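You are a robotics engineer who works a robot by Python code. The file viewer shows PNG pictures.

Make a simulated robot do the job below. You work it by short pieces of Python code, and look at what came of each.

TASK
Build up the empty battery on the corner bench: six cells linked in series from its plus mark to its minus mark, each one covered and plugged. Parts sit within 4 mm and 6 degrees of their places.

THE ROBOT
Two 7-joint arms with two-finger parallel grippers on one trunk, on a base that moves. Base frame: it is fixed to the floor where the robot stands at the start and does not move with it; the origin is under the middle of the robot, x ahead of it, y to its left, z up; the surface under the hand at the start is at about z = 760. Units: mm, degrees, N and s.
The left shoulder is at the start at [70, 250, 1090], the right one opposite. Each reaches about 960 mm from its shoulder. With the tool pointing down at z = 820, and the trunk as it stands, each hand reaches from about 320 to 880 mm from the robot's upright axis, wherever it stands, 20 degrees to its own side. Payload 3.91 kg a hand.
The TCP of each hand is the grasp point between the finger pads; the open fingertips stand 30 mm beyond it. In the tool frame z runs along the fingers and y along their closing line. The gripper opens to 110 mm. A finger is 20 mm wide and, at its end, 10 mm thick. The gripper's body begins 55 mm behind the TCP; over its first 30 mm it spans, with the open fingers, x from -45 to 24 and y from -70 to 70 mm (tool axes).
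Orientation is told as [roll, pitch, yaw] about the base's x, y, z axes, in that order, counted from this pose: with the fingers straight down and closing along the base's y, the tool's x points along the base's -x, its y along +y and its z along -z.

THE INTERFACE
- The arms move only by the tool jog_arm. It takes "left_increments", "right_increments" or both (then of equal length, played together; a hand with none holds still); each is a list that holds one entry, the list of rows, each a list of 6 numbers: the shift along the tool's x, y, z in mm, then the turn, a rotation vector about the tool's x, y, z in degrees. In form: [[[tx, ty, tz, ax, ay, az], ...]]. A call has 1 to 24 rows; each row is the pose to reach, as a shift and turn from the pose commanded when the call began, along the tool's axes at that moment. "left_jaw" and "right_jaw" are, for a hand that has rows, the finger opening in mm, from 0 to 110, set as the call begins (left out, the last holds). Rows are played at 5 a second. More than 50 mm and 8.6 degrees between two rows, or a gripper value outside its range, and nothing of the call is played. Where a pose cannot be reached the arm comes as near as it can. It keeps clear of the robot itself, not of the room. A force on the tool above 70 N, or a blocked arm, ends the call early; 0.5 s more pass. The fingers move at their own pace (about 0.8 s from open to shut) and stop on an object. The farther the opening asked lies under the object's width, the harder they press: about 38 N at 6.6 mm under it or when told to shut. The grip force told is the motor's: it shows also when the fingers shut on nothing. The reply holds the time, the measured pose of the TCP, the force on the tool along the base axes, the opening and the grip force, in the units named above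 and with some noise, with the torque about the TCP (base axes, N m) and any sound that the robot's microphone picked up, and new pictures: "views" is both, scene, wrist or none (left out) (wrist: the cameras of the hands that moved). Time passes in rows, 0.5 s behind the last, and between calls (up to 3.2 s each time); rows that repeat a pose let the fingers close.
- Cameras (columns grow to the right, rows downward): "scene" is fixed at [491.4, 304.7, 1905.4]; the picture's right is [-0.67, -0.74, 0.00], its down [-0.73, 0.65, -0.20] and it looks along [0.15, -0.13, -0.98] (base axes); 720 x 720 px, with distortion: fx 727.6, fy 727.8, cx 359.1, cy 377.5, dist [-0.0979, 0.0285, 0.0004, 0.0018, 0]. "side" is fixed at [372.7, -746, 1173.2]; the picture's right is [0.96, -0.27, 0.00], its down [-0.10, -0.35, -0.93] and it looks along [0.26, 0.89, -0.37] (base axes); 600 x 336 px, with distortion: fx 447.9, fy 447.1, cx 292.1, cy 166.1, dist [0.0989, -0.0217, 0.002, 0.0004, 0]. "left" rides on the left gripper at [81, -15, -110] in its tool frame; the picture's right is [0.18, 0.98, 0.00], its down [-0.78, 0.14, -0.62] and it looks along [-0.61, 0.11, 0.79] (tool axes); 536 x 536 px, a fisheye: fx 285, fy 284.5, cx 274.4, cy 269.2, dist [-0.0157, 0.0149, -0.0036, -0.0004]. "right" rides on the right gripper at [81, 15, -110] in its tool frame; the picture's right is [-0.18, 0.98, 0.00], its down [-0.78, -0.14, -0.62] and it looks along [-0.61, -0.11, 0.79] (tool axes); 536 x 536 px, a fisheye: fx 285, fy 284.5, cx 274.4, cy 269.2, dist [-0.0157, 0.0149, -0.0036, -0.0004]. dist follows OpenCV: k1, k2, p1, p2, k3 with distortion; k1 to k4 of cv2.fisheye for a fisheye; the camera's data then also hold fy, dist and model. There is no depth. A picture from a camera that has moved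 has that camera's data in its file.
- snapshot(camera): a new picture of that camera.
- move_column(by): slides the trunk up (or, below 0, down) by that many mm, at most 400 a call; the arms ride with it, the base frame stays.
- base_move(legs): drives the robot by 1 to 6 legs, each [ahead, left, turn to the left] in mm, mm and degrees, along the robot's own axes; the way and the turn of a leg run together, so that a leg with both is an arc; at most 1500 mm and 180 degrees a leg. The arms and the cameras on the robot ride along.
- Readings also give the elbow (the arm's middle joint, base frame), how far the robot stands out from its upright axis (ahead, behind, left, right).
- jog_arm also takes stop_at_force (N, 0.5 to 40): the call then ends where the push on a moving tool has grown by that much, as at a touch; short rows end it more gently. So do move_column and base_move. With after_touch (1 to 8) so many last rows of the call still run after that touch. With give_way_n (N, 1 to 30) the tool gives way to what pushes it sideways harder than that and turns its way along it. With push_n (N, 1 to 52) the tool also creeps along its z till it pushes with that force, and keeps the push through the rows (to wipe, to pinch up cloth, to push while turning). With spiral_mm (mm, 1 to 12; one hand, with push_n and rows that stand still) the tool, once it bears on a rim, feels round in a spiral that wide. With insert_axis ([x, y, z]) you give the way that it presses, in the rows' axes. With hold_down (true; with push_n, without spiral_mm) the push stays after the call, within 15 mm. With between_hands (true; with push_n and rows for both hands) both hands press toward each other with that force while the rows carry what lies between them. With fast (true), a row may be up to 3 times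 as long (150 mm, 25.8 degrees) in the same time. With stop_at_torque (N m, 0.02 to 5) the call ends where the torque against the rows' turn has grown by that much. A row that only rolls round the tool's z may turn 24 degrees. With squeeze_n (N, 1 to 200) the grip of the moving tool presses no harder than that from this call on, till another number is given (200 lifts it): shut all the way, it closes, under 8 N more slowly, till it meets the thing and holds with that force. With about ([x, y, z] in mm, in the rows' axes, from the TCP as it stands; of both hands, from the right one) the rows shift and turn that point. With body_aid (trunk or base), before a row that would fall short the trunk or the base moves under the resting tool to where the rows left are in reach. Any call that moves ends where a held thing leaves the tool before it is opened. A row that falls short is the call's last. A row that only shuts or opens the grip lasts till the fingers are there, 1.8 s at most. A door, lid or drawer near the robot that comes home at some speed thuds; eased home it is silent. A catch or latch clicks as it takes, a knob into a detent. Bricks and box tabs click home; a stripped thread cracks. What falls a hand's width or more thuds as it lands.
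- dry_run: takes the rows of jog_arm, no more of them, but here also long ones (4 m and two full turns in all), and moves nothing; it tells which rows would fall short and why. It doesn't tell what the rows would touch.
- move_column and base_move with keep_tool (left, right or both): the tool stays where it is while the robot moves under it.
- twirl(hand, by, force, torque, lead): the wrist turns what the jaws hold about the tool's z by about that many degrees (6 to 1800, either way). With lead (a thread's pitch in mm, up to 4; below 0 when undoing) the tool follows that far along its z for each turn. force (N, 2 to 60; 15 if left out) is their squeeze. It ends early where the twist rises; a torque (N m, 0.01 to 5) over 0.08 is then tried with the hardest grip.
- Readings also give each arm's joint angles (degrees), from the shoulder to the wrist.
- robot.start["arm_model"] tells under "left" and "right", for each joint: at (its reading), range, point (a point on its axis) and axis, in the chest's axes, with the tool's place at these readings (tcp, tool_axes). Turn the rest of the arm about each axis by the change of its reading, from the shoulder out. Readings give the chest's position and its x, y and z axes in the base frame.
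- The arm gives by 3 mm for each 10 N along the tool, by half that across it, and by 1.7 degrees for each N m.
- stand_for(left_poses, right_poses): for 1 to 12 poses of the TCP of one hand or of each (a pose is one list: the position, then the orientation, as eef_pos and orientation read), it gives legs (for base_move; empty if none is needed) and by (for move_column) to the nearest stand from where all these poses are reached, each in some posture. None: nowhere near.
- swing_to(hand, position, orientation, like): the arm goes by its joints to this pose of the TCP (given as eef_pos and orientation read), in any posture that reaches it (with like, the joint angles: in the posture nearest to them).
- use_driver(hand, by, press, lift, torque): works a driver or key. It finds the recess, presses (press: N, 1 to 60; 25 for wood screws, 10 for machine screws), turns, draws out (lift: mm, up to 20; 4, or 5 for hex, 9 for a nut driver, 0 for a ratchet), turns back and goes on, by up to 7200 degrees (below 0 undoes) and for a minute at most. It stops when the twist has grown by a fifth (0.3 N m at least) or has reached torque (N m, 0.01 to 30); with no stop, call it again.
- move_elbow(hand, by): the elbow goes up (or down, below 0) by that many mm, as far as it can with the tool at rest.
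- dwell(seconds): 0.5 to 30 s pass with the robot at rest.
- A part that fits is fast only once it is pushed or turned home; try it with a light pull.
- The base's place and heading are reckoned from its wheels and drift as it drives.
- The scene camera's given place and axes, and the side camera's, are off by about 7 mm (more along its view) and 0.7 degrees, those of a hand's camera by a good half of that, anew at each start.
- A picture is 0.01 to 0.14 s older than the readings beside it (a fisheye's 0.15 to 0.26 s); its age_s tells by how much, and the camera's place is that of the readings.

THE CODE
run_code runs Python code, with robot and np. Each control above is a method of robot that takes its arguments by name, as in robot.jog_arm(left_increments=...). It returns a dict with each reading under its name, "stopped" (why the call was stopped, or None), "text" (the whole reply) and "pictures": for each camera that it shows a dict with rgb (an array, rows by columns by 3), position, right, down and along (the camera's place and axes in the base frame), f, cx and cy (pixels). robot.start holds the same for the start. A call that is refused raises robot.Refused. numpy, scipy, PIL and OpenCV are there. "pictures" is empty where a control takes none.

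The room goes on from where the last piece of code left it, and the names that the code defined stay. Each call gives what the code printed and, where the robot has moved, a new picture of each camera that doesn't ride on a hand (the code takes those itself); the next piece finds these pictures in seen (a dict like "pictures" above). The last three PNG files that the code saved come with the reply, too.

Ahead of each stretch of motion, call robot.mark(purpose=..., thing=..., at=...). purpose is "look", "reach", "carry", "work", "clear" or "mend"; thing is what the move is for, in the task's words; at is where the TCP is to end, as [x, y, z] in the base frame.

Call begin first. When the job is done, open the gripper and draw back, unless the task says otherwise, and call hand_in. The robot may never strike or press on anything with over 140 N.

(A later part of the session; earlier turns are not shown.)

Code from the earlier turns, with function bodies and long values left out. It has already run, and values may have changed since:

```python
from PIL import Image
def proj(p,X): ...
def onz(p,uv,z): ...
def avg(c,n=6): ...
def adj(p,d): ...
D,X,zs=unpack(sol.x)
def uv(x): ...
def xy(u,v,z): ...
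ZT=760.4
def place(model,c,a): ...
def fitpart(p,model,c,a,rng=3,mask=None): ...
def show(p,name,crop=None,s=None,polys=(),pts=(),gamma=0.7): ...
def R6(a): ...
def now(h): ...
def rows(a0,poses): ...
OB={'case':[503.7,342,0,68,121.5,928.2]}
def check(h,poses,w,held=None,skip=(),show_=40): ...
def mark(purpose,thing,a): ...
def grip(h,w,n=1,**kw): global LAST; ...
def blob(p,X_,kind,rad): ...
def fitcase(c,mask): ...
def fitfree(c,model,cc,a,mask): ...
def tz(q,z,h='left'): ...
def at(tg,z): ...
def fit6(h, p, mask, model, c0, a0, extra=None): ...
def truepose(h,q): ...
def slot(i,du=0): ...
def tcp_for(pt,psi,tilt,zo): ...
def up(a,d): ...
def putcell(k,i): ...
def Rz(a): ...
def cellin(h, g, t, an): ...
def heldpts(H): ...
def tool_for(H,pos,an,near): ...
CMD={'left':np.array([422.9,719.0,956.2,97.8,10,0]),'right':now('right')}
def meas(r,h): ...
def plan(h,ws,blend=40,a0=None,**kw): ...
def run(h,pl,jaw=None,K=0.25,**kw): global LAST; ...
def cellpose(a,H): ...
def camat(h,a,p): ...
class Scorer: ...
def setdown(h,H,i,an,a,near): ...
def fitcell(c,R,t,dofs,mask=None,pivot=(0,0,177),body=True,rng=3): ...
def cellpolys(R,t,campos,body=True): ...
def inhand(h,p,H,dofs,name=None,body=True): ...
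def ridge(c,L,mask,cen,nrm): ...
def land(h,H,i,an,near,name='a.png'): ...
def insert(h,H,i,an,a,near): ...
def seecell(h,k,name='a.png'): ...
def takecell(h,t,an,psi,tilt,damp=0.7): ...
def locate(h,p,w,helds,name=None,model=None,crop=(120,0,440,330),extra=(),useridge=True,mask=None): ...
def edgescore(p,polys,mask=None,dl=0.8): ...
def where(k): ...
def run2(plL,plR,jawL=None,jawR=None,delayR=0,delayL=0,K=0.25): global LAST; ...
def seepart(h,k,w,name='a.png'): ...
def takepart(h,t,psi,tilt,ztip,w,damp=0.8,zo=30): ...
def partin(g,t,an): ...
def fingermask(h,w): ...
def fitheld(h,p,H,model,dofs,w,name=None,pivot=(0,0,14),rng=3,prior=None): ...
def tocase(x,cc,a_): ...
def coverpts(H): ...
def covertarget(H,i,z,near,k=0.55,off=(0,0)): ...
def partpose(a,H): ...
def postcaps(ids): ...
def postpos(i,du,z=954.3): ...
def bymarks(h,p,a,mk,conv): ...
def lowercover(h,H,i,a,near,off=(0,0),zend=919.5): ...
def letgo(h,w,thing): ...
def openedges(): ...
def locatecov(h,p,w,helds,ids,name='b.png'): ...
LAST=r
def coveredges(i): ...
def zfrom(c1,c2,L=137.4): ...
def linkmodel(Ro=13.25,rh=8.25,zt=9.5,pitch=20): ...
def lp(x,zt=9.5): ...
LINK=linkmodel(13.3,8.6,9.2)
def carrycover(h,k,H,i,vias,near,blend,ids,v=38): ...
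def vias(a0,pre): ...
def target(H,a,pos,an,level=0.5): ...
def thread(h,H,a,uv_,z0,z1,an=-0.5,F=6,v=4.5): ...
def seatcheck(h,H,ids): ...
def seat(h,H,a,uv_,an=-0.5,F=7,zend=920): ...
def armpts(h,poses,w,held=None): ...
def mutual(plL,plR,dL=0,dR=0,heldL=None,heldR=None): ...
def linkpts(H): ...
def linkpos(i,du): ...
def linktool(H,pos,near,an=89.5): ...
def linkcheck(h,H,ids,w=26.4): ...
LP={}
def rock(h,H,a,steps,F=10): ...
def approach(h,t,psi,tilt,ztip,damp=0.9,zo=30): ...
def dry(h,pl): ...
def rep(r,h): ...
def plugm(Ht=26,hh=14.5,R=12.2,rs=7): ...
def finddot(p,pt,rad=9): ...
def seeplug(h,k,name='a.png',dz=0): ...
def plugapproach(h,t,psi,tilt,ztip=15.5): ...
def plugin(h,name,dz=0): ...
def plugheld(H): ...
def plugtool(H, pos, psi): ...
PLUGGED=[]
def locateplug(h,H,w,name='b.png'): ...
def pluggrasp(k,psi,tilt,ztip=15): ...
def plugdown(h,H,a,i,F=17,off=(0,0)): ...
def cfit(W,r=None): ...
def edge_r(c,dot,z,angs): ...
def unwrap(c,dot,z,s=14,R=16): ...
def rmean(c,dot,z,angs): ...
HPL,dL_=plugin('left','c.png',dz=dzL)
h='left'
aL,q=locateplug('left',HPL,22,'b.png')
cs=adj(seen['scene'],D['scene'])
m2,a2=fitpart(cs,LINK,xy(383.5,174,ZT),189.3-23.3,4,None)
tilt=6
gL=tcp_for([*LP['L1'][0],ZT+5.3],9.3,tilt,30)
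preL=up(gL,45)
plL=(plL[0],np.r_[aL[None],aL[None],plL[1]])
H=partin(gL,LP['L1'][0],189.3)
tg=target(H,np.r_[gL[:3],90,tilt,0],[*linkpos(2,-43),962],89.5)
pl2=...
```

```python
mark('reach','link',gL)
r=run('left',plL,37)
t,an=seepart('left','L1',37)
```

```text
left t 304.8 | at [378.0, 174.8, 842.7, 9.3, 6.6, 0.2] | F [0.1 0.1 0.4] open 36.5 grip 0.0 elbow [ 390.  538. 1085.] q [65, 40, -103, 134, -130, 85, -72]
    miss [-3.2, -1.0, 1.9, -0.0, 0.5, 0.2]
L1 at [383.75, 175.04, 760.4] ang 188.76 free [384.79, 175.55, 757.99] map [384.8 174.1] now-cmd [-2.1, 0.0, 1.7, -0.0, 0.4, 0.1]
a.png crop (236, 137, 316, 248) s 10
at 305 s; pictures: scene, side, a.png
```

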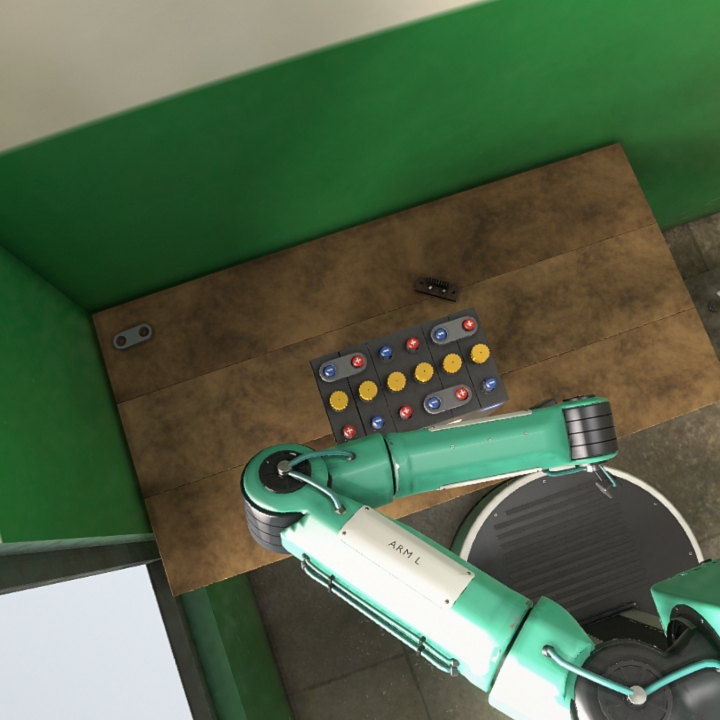

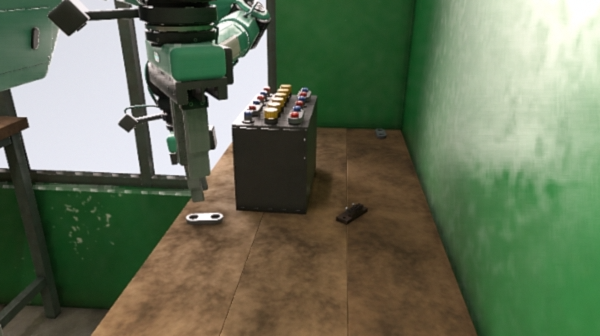

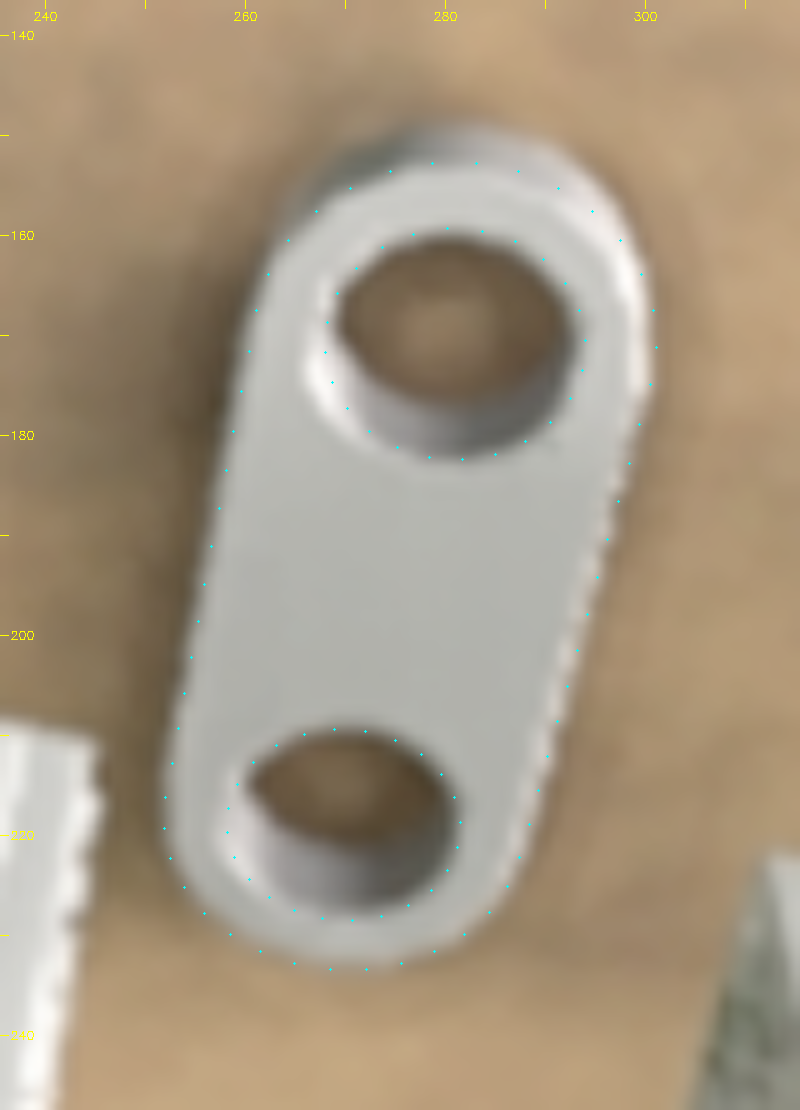

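```python
h='left'; t=np.array([384.5,175.4]); g,pl=approach(h,t,8.8,6,3.9); print(g,pl[1][-1])
r=run(h,pl,37,K=0)
t2,an2=seepart(h,'L1',37,'c.png')
```

```text
[381.4 174.9 794.1   8.8   6.    0. ] [383.1 174.9 792.4   8.9   6.    0. ]
left t 306.5 | at [381.4, 174.7, 794.5, 8.8, 6.3, 0.2] | F [-0.4  0.  -0.1] open 36.5 grip 0.0 elbow [ 381.  533. 1066.] q [62, 39, -105, 128, -135, 81, -74]
    miss [-1.7, -1.2, 1.5, -0.1, 0.2, 0.2]
L1 at [383.89, 175.56, 760.4] ang 188.77 free [384.16, 175.7, 759.86] map [384.8 174.1] now-cmd [-1.8, -0.2, 2.0, -0.1, 0.3, 0.2]
c.png crop (233, 167, 324, 291) s 10
at 307 s; pictures: scene, side, c.png
```

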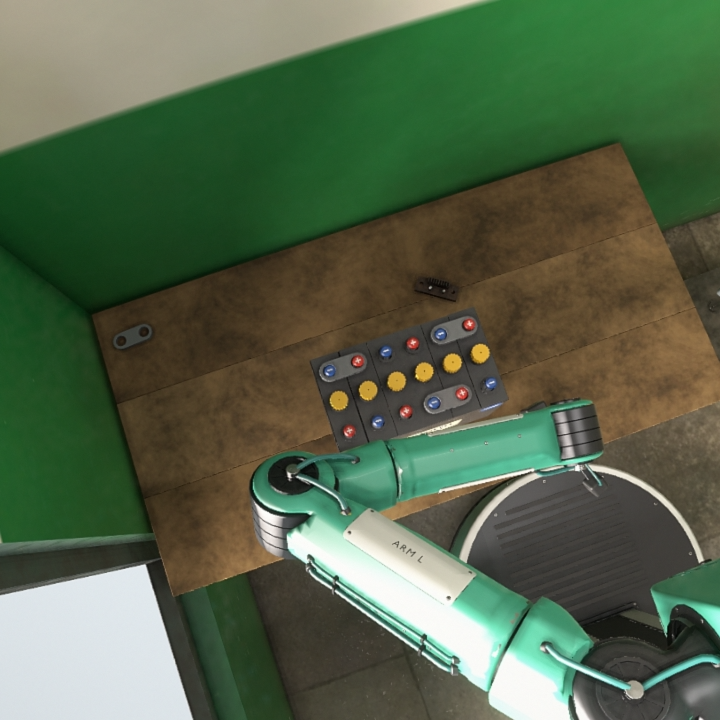

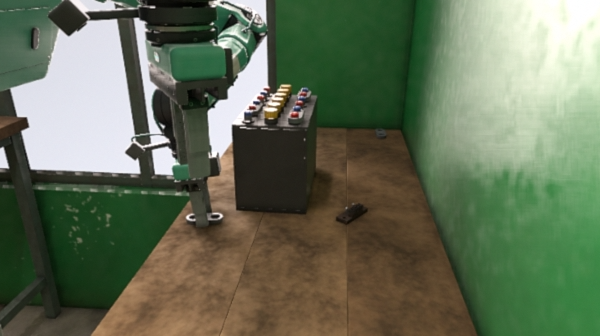

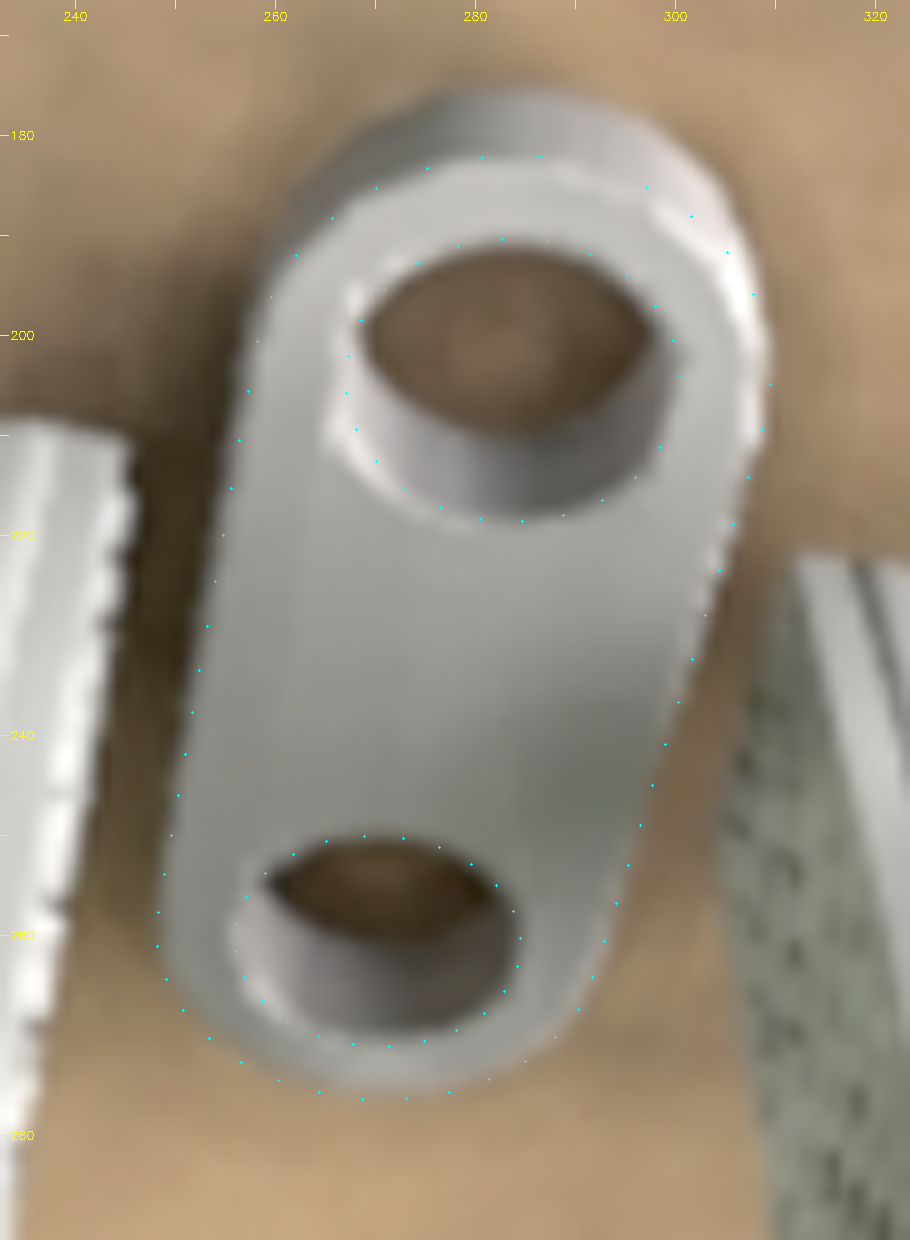

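```python
g0=now(h); H=partin(g0,t2,an2); H=(H[0],H[1]+[0,0,0.6])
r=grip(h,0)
p=avg(h,10); H=fitheld(h,p,H,LINK,[0,1,2,5],26.4,'a.png',pivot=(0,0,5),rng=1.5,prior=[0,0,1.0,0,0,0])
a0=CMD[h].copy(); tg=target(H,np.r_[a0[:3],90,6.2,0.1],[*linkpos(2,-43),962],89.5); print(tg)
pl2=plan(h,[np.r_[a0[0]-3,a0[1]-2,930,9.3,6,0],np.r_[418,215,1024,35,6,0],up(tg,22),tg],blend=[40,70,18],ramp=3.5)
check(h,pl2[1],27,held=linkpts(H)[0],show_=30); dry(h,pl2); print(pl2[1].round(0))
```

```text
left t 307.1 | at [381.3, 175.1, 794.5, 8.8, 6.2, 0.2] | F [ 0.3 -0.4 -0.7] open 26.5 grip 37.9 elbow [ 381.  533. 1066.] q [62, 39, -105, 128, -135, 81, -74]
    ['left_mean force: [-0.11, 0.18, 0.34]']
held {0: -0.38, 1: 0.46, 2: 0.44, 5: -0.15} origin in tool [0.69, 0.1, 34.34]
a.png crop (232, 167, 323, 291) s 10
[460.1 380.5 996.2  89.7   6.2   0.1]
left 18 rows; ik err 0.0 q end [ 78.  71. -83. 129. -99.  94. -32.] j4 128..139 j6 max 98 j7 -75..-32 elbow [ 250.  666. 1193.]
  near: {'held/table': 4, 'fing/table': 7, 'held/Fp': 7, 'held/Ep': 7, 'fing/pl3': 10, 'fing/Ep': 11, 'fing/pl2': 11, 'held/case': 12, 'fing/Fp': 13, 'held/Ap': 16, 'held/pl2': 17, 'held/pl3': 18, 'held/Bp': 19, 'held/Dp': 21, 'held/lk45': 21, 'body/case': 21, 'held/pl4': 22, 'held/pl1': 23, 'held/Cp': 29}
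dry: every row is in reach
[[ 383.  175.  799.    9.    6.    0.]
 [ 383.  174.  817.    9.    6.    0.]
 [ 382.  174.  849.    9.    6.    0.]
 [ 381.  173.  891.    9.    6.    0.]
 [ 385.  178.  934.   12.    6.    0.]
 [ 396.  190.  969.   20.    6.    0.]
 [ 406.  204.  994.   28.    6.    0.]
 [ 415.  222. 1009.   35.    6.    0.]
 [ 423.  242. 1017.   43.    6.    0.]
 [ 430.  263. 1021.   51.    6.    0.]
 [ 436.  287. 1021.   59.    6.    0.]
 [ 442.  310. 1021.   66.    6.    0.]
 [ 448.  334. 1020.   74.    6.    0.]
 [ 454.  356. 1019.   82.    6.    0.]
 [ 458.  373. 1016.   87.    6.    0.]
 [ 460.  380. 1002.   90.    6.    0.]
 [ 460.  381.  997.   90.    6.    0.]
 [ 460.  381.  996.   90.    6.    0.]]
at 307 s; pictures: scene, side, a.png
```

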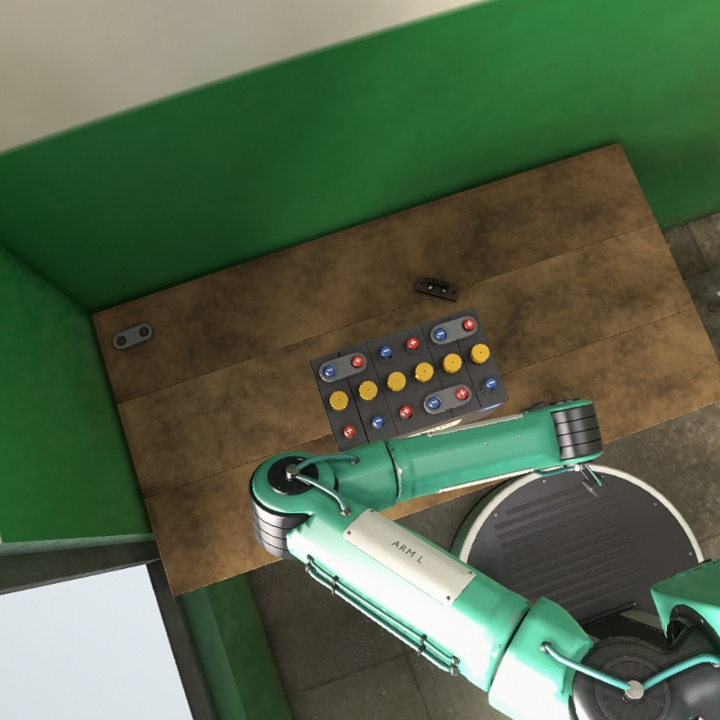

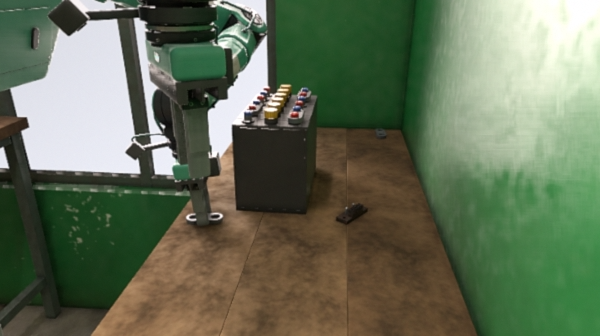

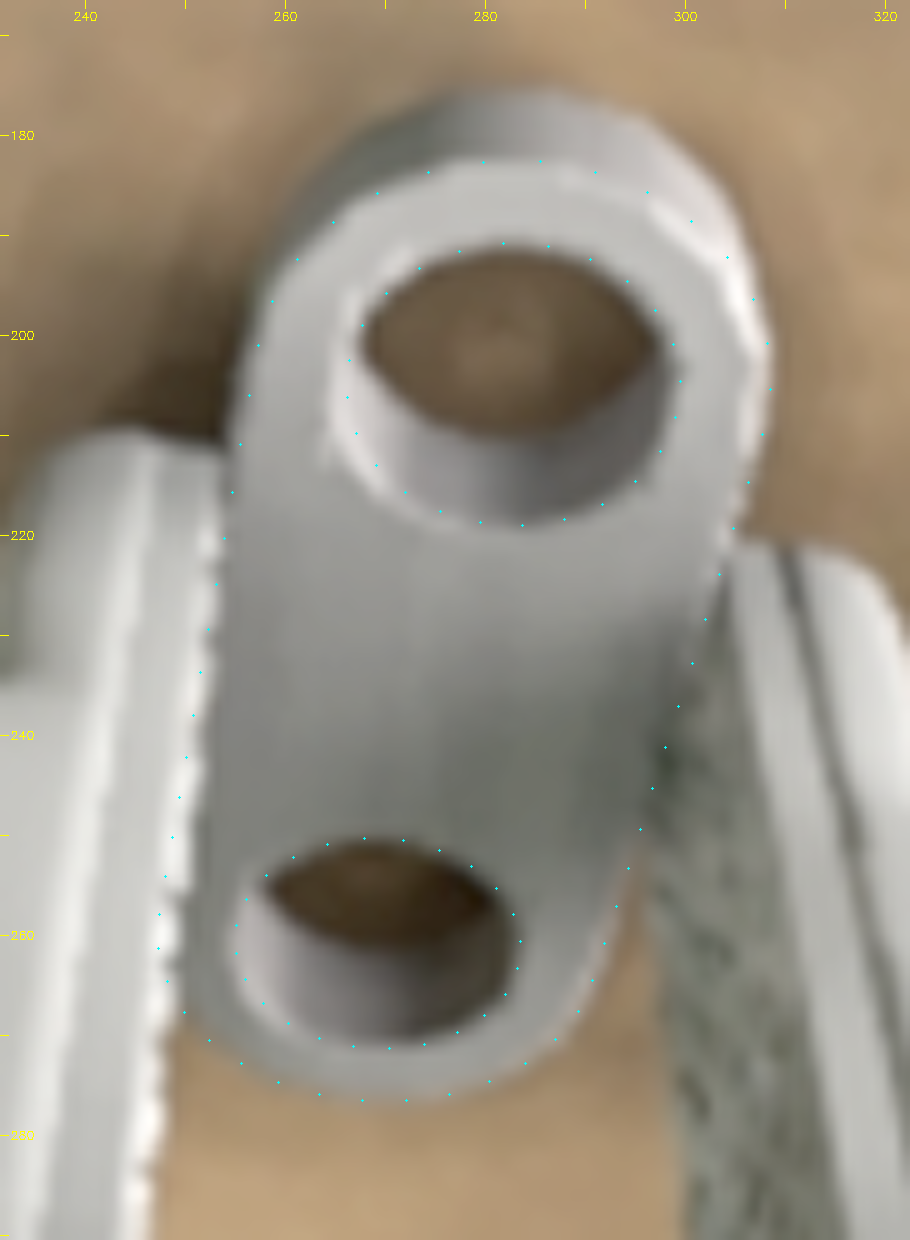

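```python
pl2=plan(h,[np.r_[a0[0]-3,a0[1]-2,960,11,6,0],np.r_[416,215,1027,35,6,0],up(tg,24),tg],blend=[40,70,18],ramp=3.5)
check(h,pl2[1],27,held=linkpts(H)[0],show_=20); dry(h,pl2)
mark('carry','link',tg)
r=run(h,pl2)
t_,aL,H=linkcheck(h,H,[1,2,3,4,5,6])
```

```text
left 18 rows; ik err 0.0 q end [ 78.  71. -83. 129. -99.  94. -32.] j4 128..140 j6 max 98 j7 -75..-32 elbow [ 250.  666. 1193.]
  near: {'held/table': 4, 'held/Fp': 7, 'held/Ep': 7, 'fing/table': 8, 'fing/pl3': 10, 'fing/Ep': 11, 'fing/pl2': 11, 'fing/Fp': 13, 'held/pl2': 17, 'held/pl3': 18, 'held/Bp': 19}
dry: every row is in reach
left t 309.6 | at [419.2, 237.4, 1021.8, 42.4, 5.9, 0.2] | F [ 0.5 -0.1  0.2] open 0.0 grip 29.5 elbow [ 365.  592. 1182.] q [81, 51, -82, 139, -98, 98, -50]
    ['heard: thud', 'stopped in row 11 (left hand): the held thing left the tool; the commanded pose is now the measured one']
    miss [-41.3, -143.9, 25.7, -47.3, -0.3, 0.1]
held {0: 0.7, 1: -3.1, 2: -0.08, 5: 1.13} origin in tool [1.38, 3.21, 34.33]
a.png crop (238, 167, 328, 291) s 10
true [418.6, 238.03, 1021.63, 42.76, 5.91, 0.25] vs cmd [-0.2, 1.4, -0.3, 0.3, -0.0, -0.0] scores [(-64, [-0.2, 1.4, -0.3]), (-58, [2.4, 3.0, -0.3]), (-54, [-2.7, 3.0, -0.2])]
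b.png crop (120, 0, 440, 330) s 4
part at [418.11, 241.75, 987.32] ang -136.28 up [0.22, 0.29]
at 310 s; pictures: scene, side, a.png, b.png
```

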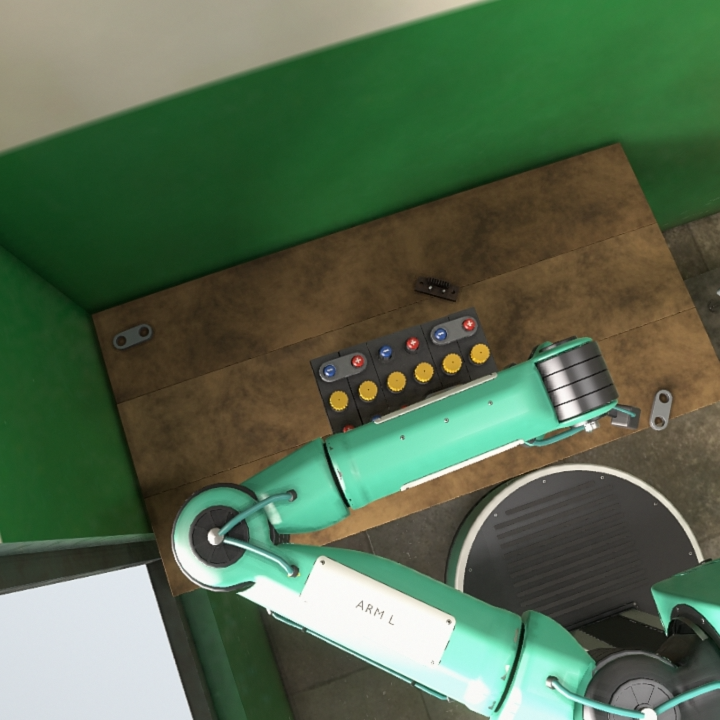

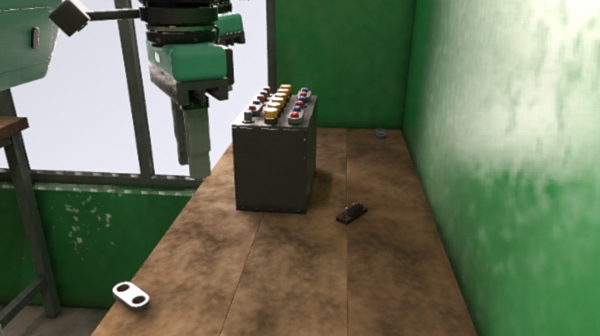

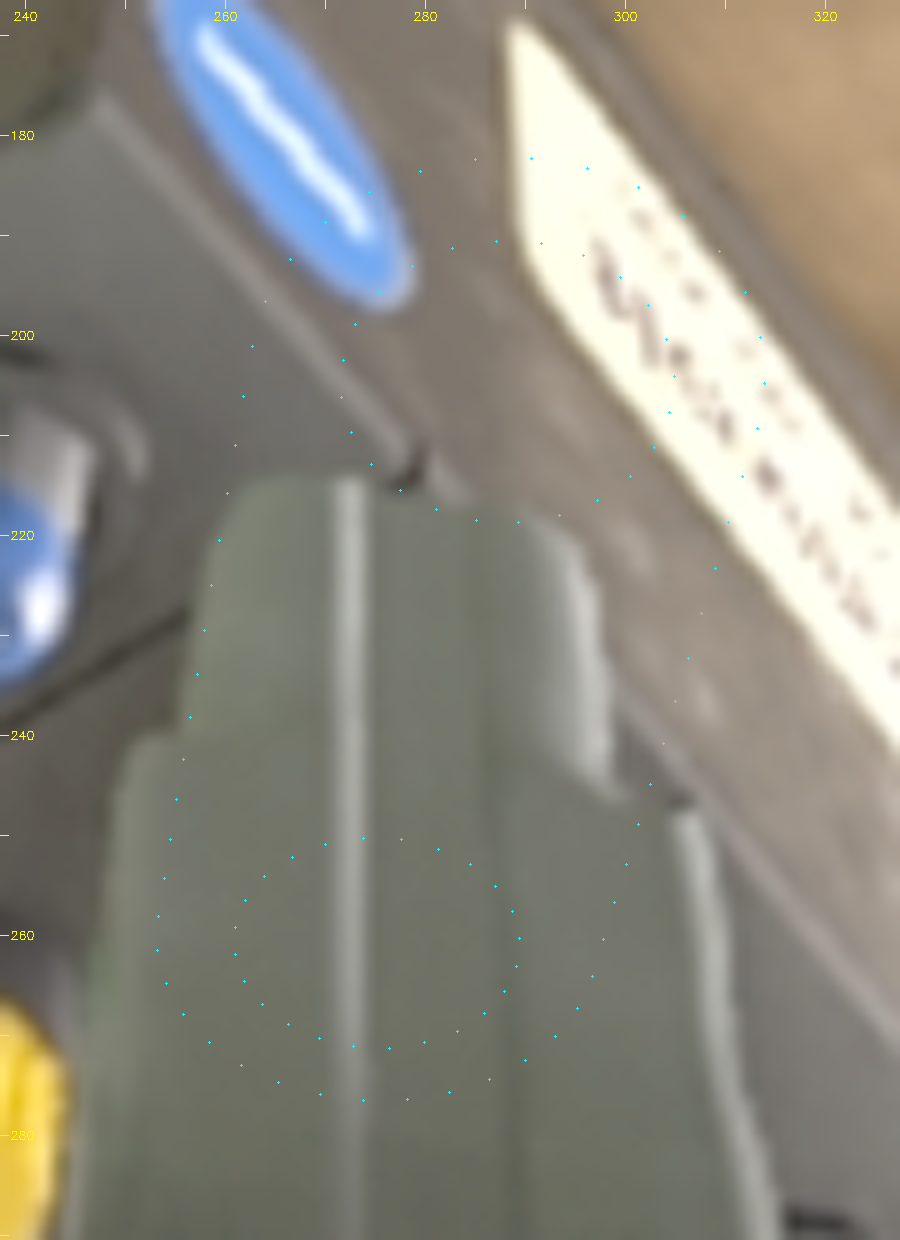

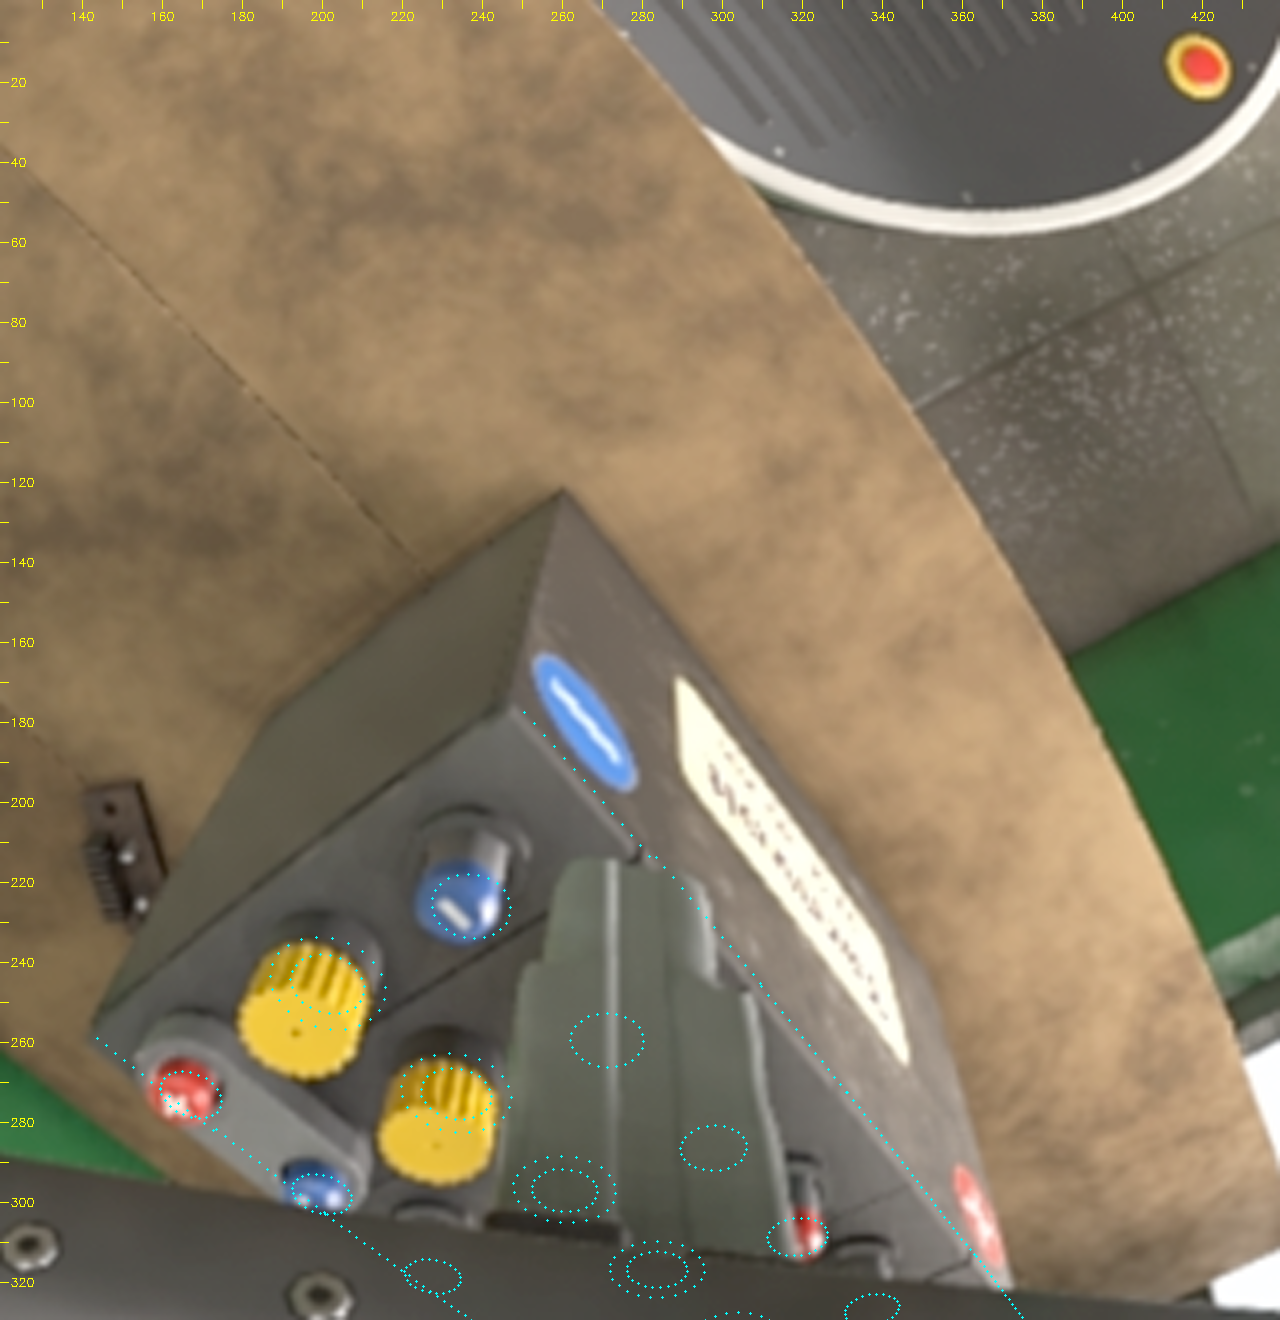

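```python
ps=avg('scene',12); cs=adj(ps,D['scene'])
W=uv(onz(cs,np.array([[665,396.],[657,423.]]),ZT+9.2)); print(W); m=W.mean(0); an=np.degrees(np.arctan2(*(W[0]-W[1])[[1,0]])); print(m,an)
m2,a2=fitpart(cs,LINK,xy(m[0],m[1],ZT),an-23.3,4,None); print('scene',uv(m2),a2+23.3)
show(cs,'a.png',(630,375,700,445),10,place(LINK,m2,a2))
print('edge',uv(onz(cs,np.array([[719,407.],[640,434.],[250,571.]]),ZT)))
pr=avg('right',12); cr=adj(pr,D['right']); print(proj(cr,m2))
Image.fromarray(pr['rgb']).resize((1072,1072),Image.BICUBIC).save('b.png')
pd=avg('side',12); cd=adj(pd,D['side']); m3,a3=fitpart(cd,LINK,m2,a2,4,None); print('side',uv(m3),a3+23.3); show(cd,'c.png',(95,265,170,325),12,place(LINK,m3,a3))
```

```text
[[369.2 -62.5 769.6]
 [332.7 -32.7 769.6]]
[351.  -47.6 769.6] -39.263309744611256
scene [350.6 -47.7 760.4] -34.54394335524107
a.png crop (630, 375, 700, 445) s 10
edge [[ 323.3 -146.6  760.4]
 [ 325.1   -3.   760.4]
 [ 320.7  655.3  760.4]]
[[362.4  85.7]]
side [354.1 -51.7 760.4] -33.804592796539154
c.png crop (95, 265, 170, 325) s 12
at 310 s; pictures: a.png, b.png, c.png
```

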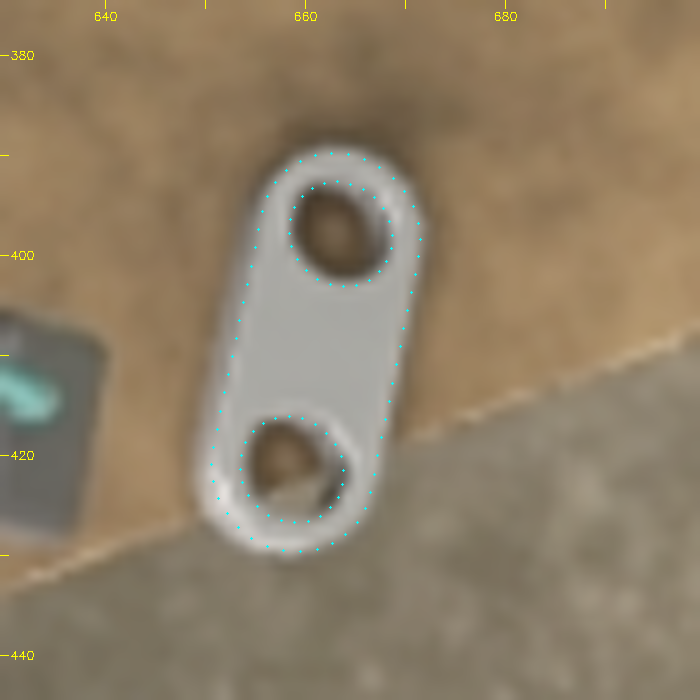

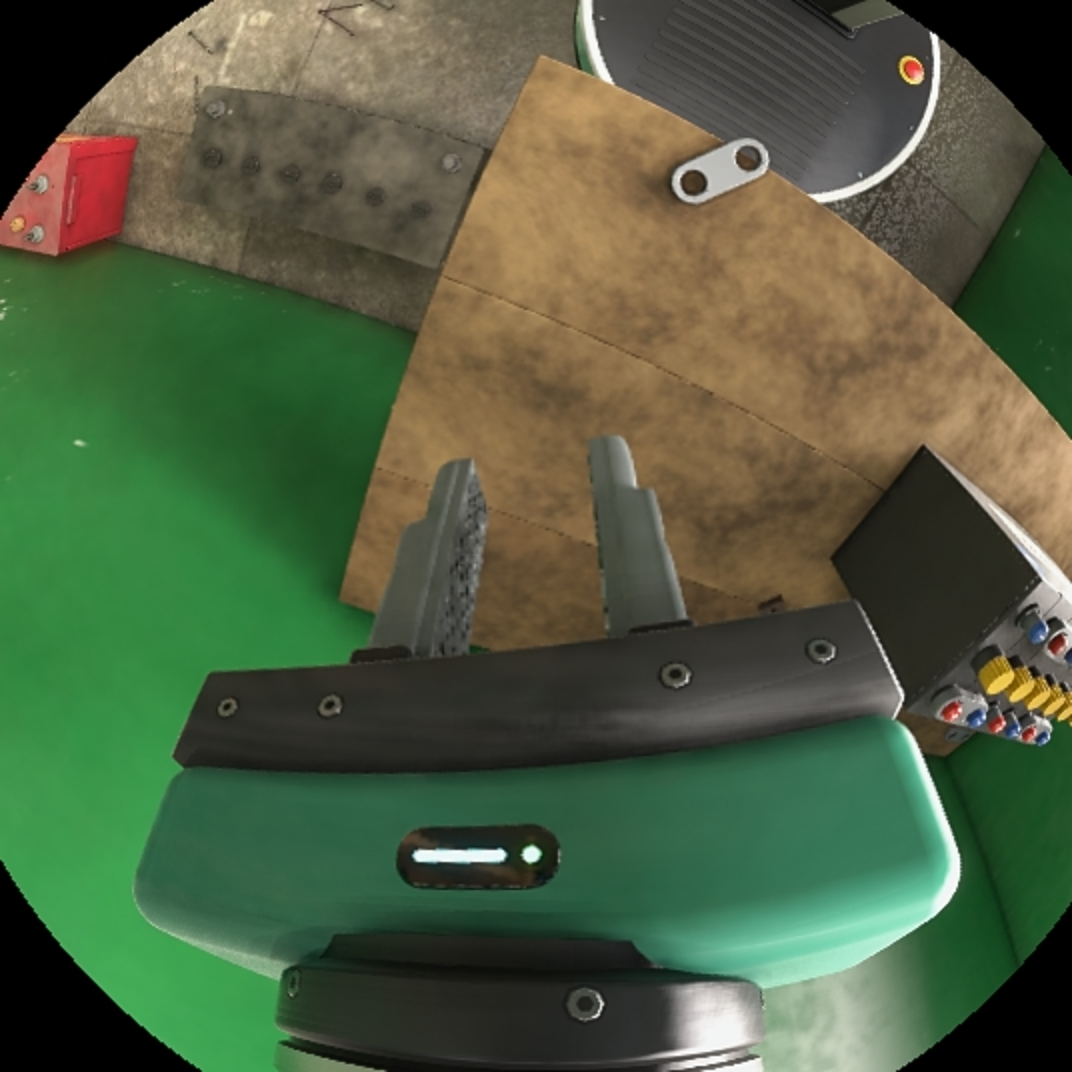

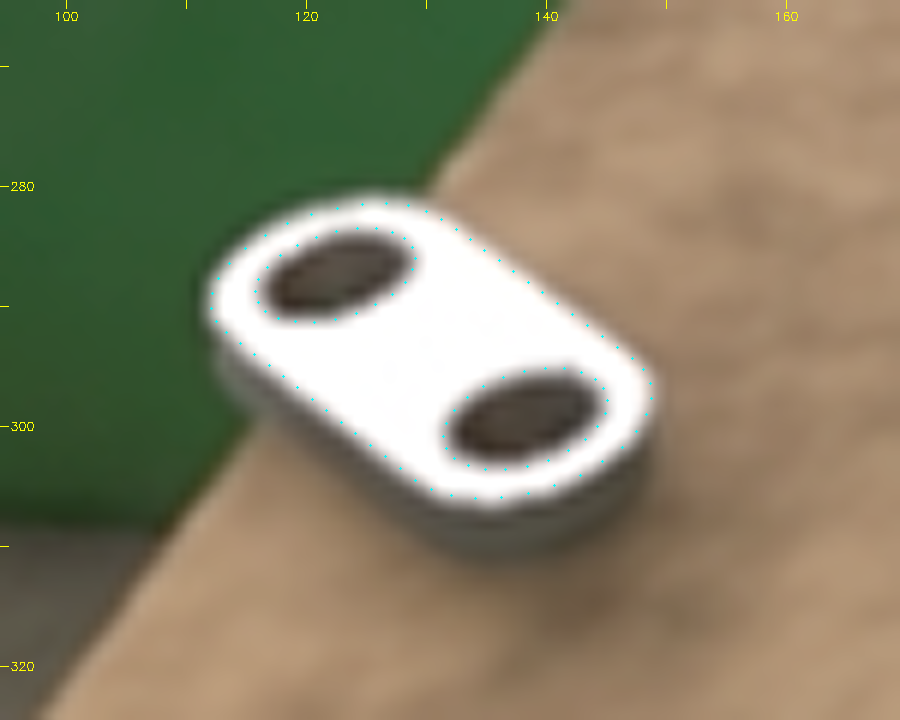

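```python
m3,a3=fitpart(cr,LINK,m2,a2,4,None); print('right cam',uv(m3),a3+23.3)
LP['L1']=(np.array([351.5,-48.5]),145.7)
h='left'; CMD[h]=meas(LAST,h); a0=CMD[h].copy(); print(a0)
park=np.r_[440,-290,1020,20,0,0]; plR=plan('right',[park]); check('right',plR[1],32); dry('right',plR)
for psi,tilt in ((145.7,0),(-34.3,0)):
    gL=tcp_for([*LP['L1'][0],ZT+2],psi,tilt,30); preL=up(gL,42)
    plL=plan(h,[np.r_[385,60,1000,(a0[3]+2*psi)/3,tilt,0],np.r_[gL[0],gL[1]+5,890,psi,tilt,0],preL],blend=[70,30])
    al=(a0,np.r_[plL[1],[gL]]); check(h,al[1],40,show_=60); dry(h,al); mutual(al,plR)
```

```text
right cam [352.  -53.  760.4] -34.20202285700206
[ 418.8  236.7 1021.9   42.4    5.9    0.3]
right 8 rows; ik err 0.0 q end [  90.   75.  -92.  131.  -92.   88. -144.] j4 125..131 j6 max 89 j7 -144..-135 elbow [ 219. -587. 1221.]
  near: {}
dry: every row is in reach
left 19 rows; ik err 0.0 q end [  57.    6.  -99.  107. -125.   89.   71.] j4 107..138 j6 max 100 j7 -49..74 elbow [ 432.  313. 1001.]
  near: {'elbow/Bp': -28, 'elbow/Cp': -24, 'elbow/lk45': -21, 'elbow/Ep': -12, 'elbow/case': -10, 'elbow/pl4': -7, 'elbow/pl5': -5, 'fore/Bp': 0, 'elbow/Ap': 0, 'fore/Cp': 1, 'fing/table': 2, 'elbow/pl3': 4, 'fore/Ap': 4, 'fore/lk45': 7, 'elbow/pl6': 14, 'fore/Ep': 16, 'fore/case': 17, 'elbow/Fp': 20, 'fore/pl4': 21, 'fore/pl5': 23, 'elbow/pl2': 28, 'fore/pl6': 30, 'fore/pl3': 32, 'elbow/lk56': 37, 'fing/Ap': 40, 'fore/Fp': 48, 'fing/pl6': 55, 'elbow/Dp': 56, 'fore/pl2': 56, 'fing/Cp': 57, 'fing/case': 59, 'fing/lk45': 59, 'elbow/lk12': 60}
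dry: every row is in reach
between arms [210, 204, 193, 185, 190, 203, 219, 225, 218, 201, 183, 166, 151, 137, 129, 138, 143, 142, 142, 150]
left 16 rows; ik err 0.0 q end [  65.    4. -107.  107. -119.   81. -104.] j4 107..138 j6 max 98 j7 -104..-52 elbow [ 461.  299. 1050.]
  near: {'fing/table': 2, 'elbow/Cp': 18, 'elbow/pl5': 18, 'elbow/pl4': 19, 'elbow/Bp': 20, 'elbow/lk45': 27, 'elbow/pl6': 28, 'elbow/Ap': 29, 'elbow/pl3': 32, 'fore/Ap': 33, 'elbow/Ep': 34, 'elbow/case': 40, 'fore/Cp': 40, 'fing/Ap': 41, 'fore/pl6': 44, 'fore/pl5': 44, 'fore/pl4': 47, 'fore/Bp': 48, 'fore/lk45': 48, 'elbow/lk56': 49, 'fore/case': 51, 'elbow/pl2': 56, 'fing/Cp': 57, 'fing/pl6': 57, 'fing/lk45': 58, 'elbow/Fp': 59, 'fing/case': 59, 'fore/pl3': 60}
dry: every row is in reach
between arms [210, 210, 211, 212, 227, 244, 255, 250, 229, 205, 182, 157, 147, 152, 154, 154, 168]
at 310 s; pictures: scene, side
```

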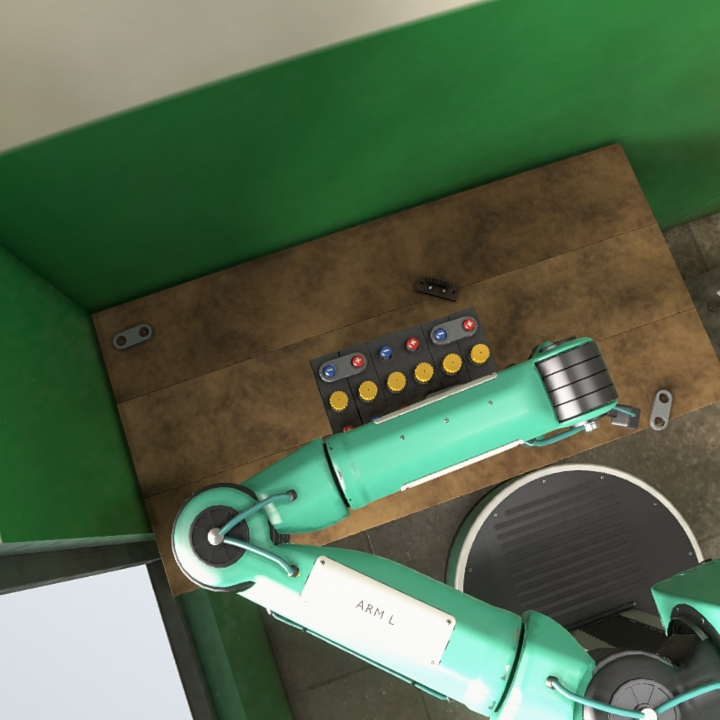

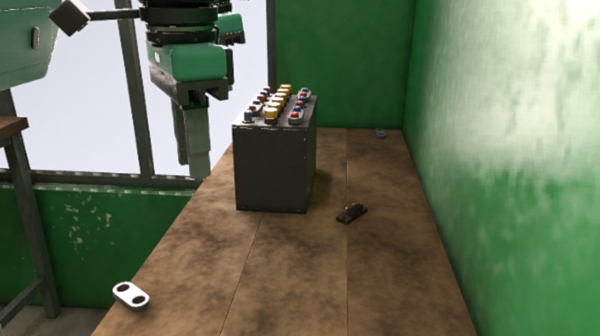

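```python
h='right'; a0=CMD[h].copy(); print(robot.start['arm_model']['right'].keys() if isinstance(robot.start['arm_model']['right'],dict) else '')
try: print([j['range'] for j in robot.start['arm_model']['right']['joints']])
except Exception as e: print(robot.start['arm_model']['right'])
for tilt in (0,-4,-8,-12):
    gR=tcp_for([*LP['L1'][0],ZT+3],-34.3,tilt,30); Hh=partin(gR,LP['L1'][0],145.7)
    tg=target(Hh,np.r_[0,0,0,-90,tilt,0],[*linkpos(3,43),962],89.5)
    pl=plan(h,[up(gR,40),gR,up(gR,50),np.r_[540,130,1015,-75,tilt,0],up(tg,22),tg,up(tg,-28)],blend=[20,1,25,80,10,1],v=90,w=16)
    print('tilt',tilt,tg.round(1),len(pl[1])); check(h,pl[1],30,show_=12,skip=('Ep','Bp'))
    r_=robot.dry_run(right_increments=[rows(a0,pl[1][-24:])]); print(r_['text'][:400])
```

```text
dict_keys(['at', 'range', 'point', 'axis', 'slides', 'tcp', 'tool_axes'])
{'at': [105.1, 32.95, -67.54, 105.11, -68.02, 115.16, -100.33], 'range': [[-66.0, 170.0], [-23.0, 147.0], [-147.0, 147.0], [2.0, 144.0], [-164.0, 164.0], [-115.0, 115.0], [-172.0, 172.0]], 'point': [[65.8, -175.3, 0.4], [65.8, -250.9, 0.4], [162.9, -316.2, 26.9], [397.2, -453.0, 98.9], [433.8, -354.1, 156.4], [473.9, -130.2, 263.8], [474.3, -130.1, 208.8]], 'axis': [[0.0, -1.0, -0.0008], [0.2642, 0.0008, -0.9645], [0.8093, -0.5441, 0.2213], [-0.4446, -0.3212, 0.8362], [0.1597, 0.8901, 0.4269], [-0.9837, 0.1796, -0.0065], [0.0067, 0.0007, -1.0]], 'slides': [False, False, False, False, False, False, False], 'tcp': [475.2, -130.0, 73.8], 'tool_axes': [[-1.0, 0.0003, -0.0067], [0.0003, 1.0, 0.0007], [0.0067, 0.0007, -1.0]]}
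tilt 0 [545.8 343.3 995.  -90.5   0.    0. ] 15
right 15 rows; ik err 27.0 q end [ 86. -23. -97.  56. -90.  82.  -9.] j4 55..131 j6 max 98 j7 -131..-8 elbow [ 457.  -34. 1197.]
  near: {'fing/case': 4, 'fing/pl3': 6, 'fing/table': 7, 'fing/pl4': 7}
right hand would fall short: row 13, 14, 15 (row 13: joint 2 at its end (1 is at the shoulder); short by 16.0 mm and 1.0 degrees; no clear posture reaches the last pose from here; it does with the base 0.0 mm ahead and 100.0 to the left; it does with the tool turned by [14.0, 5.0, 0.0] degrees about the base axes; with body_aid the robot looks for a place from which the rows are in reach)
tilt -4 [545.8 341.2 994.9 -90.5  -4.    0. ] 15
right 15 rows; ik err 5.4 q end [ 84. -23. -94.  56. -93.  82. -10.] j4 56..130 j6 max 94 j7 -131..-10 elbow [ 456.  -34. 1184.]
  near: {'fing/case': 4, 'fing/table': 5, 'fing/pl3': 6, 'fing/pl4': 7}
every row is in reach
tilt -8 [545.8 339.1 994.7 -90.5  -8.    0. ] 15
right 15 rows; ik err 0.0 q end [  78.  -21.  -86.   59. -102.   84.  -10.] j4 59..129 j6 max 90 j7 -131..-10 elbow [ 456.  -47. 1149.]
  near: {'fing/table': 2, 'fing/case': 3, 'fing/pl3': 6, 'fing/pl4': 7}
every row is in reach
tilt -12 [545.8 337.1 994.3 -90.5 -12.    0. ] 15
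right 15 rows; ik err 0.0 q end [  78.  -18.  -87.   63. -101.   79.   -9.] j4 63..127 j6 max 88 j7 -131..-9 elbow [ 463.  -64. 1148.]
  near: {'fing/case': 2, 'fing/table': 4, 'fing/pl4': 6, 'fing/pl3': 6}
every row is in reach
at 310 s; pictures: scene, side
```

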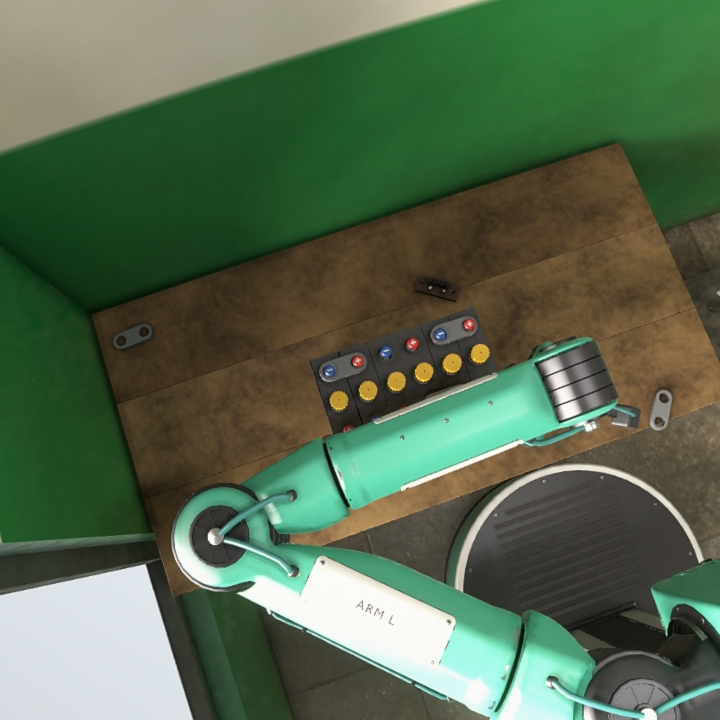

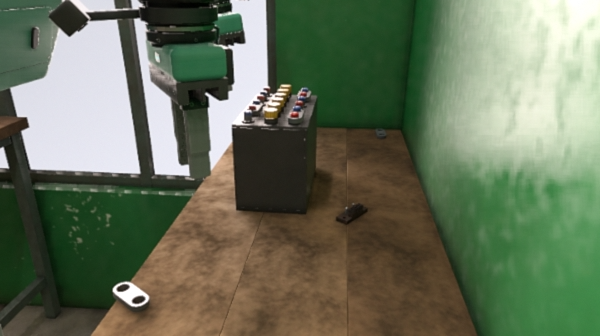

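```python
m2,a2=fitpart(cs,LINK,xy(740.5,726,ZT),-86-23.3,4,None); print('L5',uv(m2),a2+23.3,LP['L5'])
h='left'; a0=CMD[h].copy()
def g5(psi,tilt,roll,ztip,du=0,t=None):
    t=LP['L5'][0] if t is None else t
    a=np.r_[0,0,0,psi,tilt,roll]; a[:3]=np.r_[t[0]+du,t[1],ZT+ztip]-uv(R6(a)[:,2]*30); return a
for tilt,roll,dzt in [(15,2,100),(15,-2,100),(10,2,150),(10,3,150),(8,3,200),(6,3,220)]:
    g=g5(92,tilt,roll,3,-2.5); gg=up(g,dzt)
    pl=plan(h,[np.r_[600,560,1030,80,tilt,0],up(gg,45),gg],blend=[70,10],v=90,w=16)
    print(tilt,roll,dzt,g.round(1)); check(h,pl[1],40,show_=30); print(robot.dry_run(left_increments=[rows(a0,pl[1])])['text'][:200])
```

```text
L5 [738.1 729.1 760.4] -86.07441989233527 (array([740.5, 725.9]), np.float64(-86.27916971768288))
15 2 100 [737 718 792  92  15   2]
left 11 rows; ik err 0.0 q end [  75.   46.  -83.   33. -107.   74.  -98.] j4 33..138 j6 max 98 j7 -98..-53 elbow [ 384.  566. 1148.]
  near: {'body/back': 16}
every row is in reach
15 -2 100 [739 718 792  92  15  -2]
left 11 rows; ik err 0.0 q end [  76.   41.  -83.   22. -107.   77. -103.] j4 22..138 j6 max 98 j7 -103..-53 elbow [ 409.  537. 1147.]
  near: {'body/back': 7, 'wrist/back': 14, 'cam/back': 23}
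every row is in reach
10 2 150 [737 720 792  92  10   2]
left 11 rows; ik err 0.0 q end [  79.   48.  -81.   33. -104.   80. -102.] j4 33..138 j6 max 98 j7 -102..-53 elbow [ 381.  574. 1170.]
  near: {'body/back': 16}
every row is in reach
10 3 150 [736 720 792  92  10   3]
left 11 rows; ik err 0.0 q end [  78.   49.  -81.   35. -104.   79. -101.] j4 35..138 j6 max 98 j7 -101..-53 elbow [ 375.  580. 1170.]
  near: {'body/back': 18}
every row is in reach
8 3 200 [736 721 793  92   8   3]
left 11 rows; ik err 0.0 q end [  83.   50.  -80.   36. -103.   84. -102.] j4 36..137 j6 max 98 j7 -102..-53 elbow [ 373.  584. 1192.]
  near: {'body/back': 18}
every row is in reach
6 3 220 [736 722 793  92   6   3]
left 11 rows; ik err 0.0 q end [  84.   49.  -79.   34. -102.   86. -104.] j4 34..137 j6 max 98 j7 -104..-53 elbow [ 376.  583. 1200.]
  near: {'body/back': 18, 'wrist/left': 24, 'body/left': 27}
every row is in reach
at 310 s; pictures: scene, side
```

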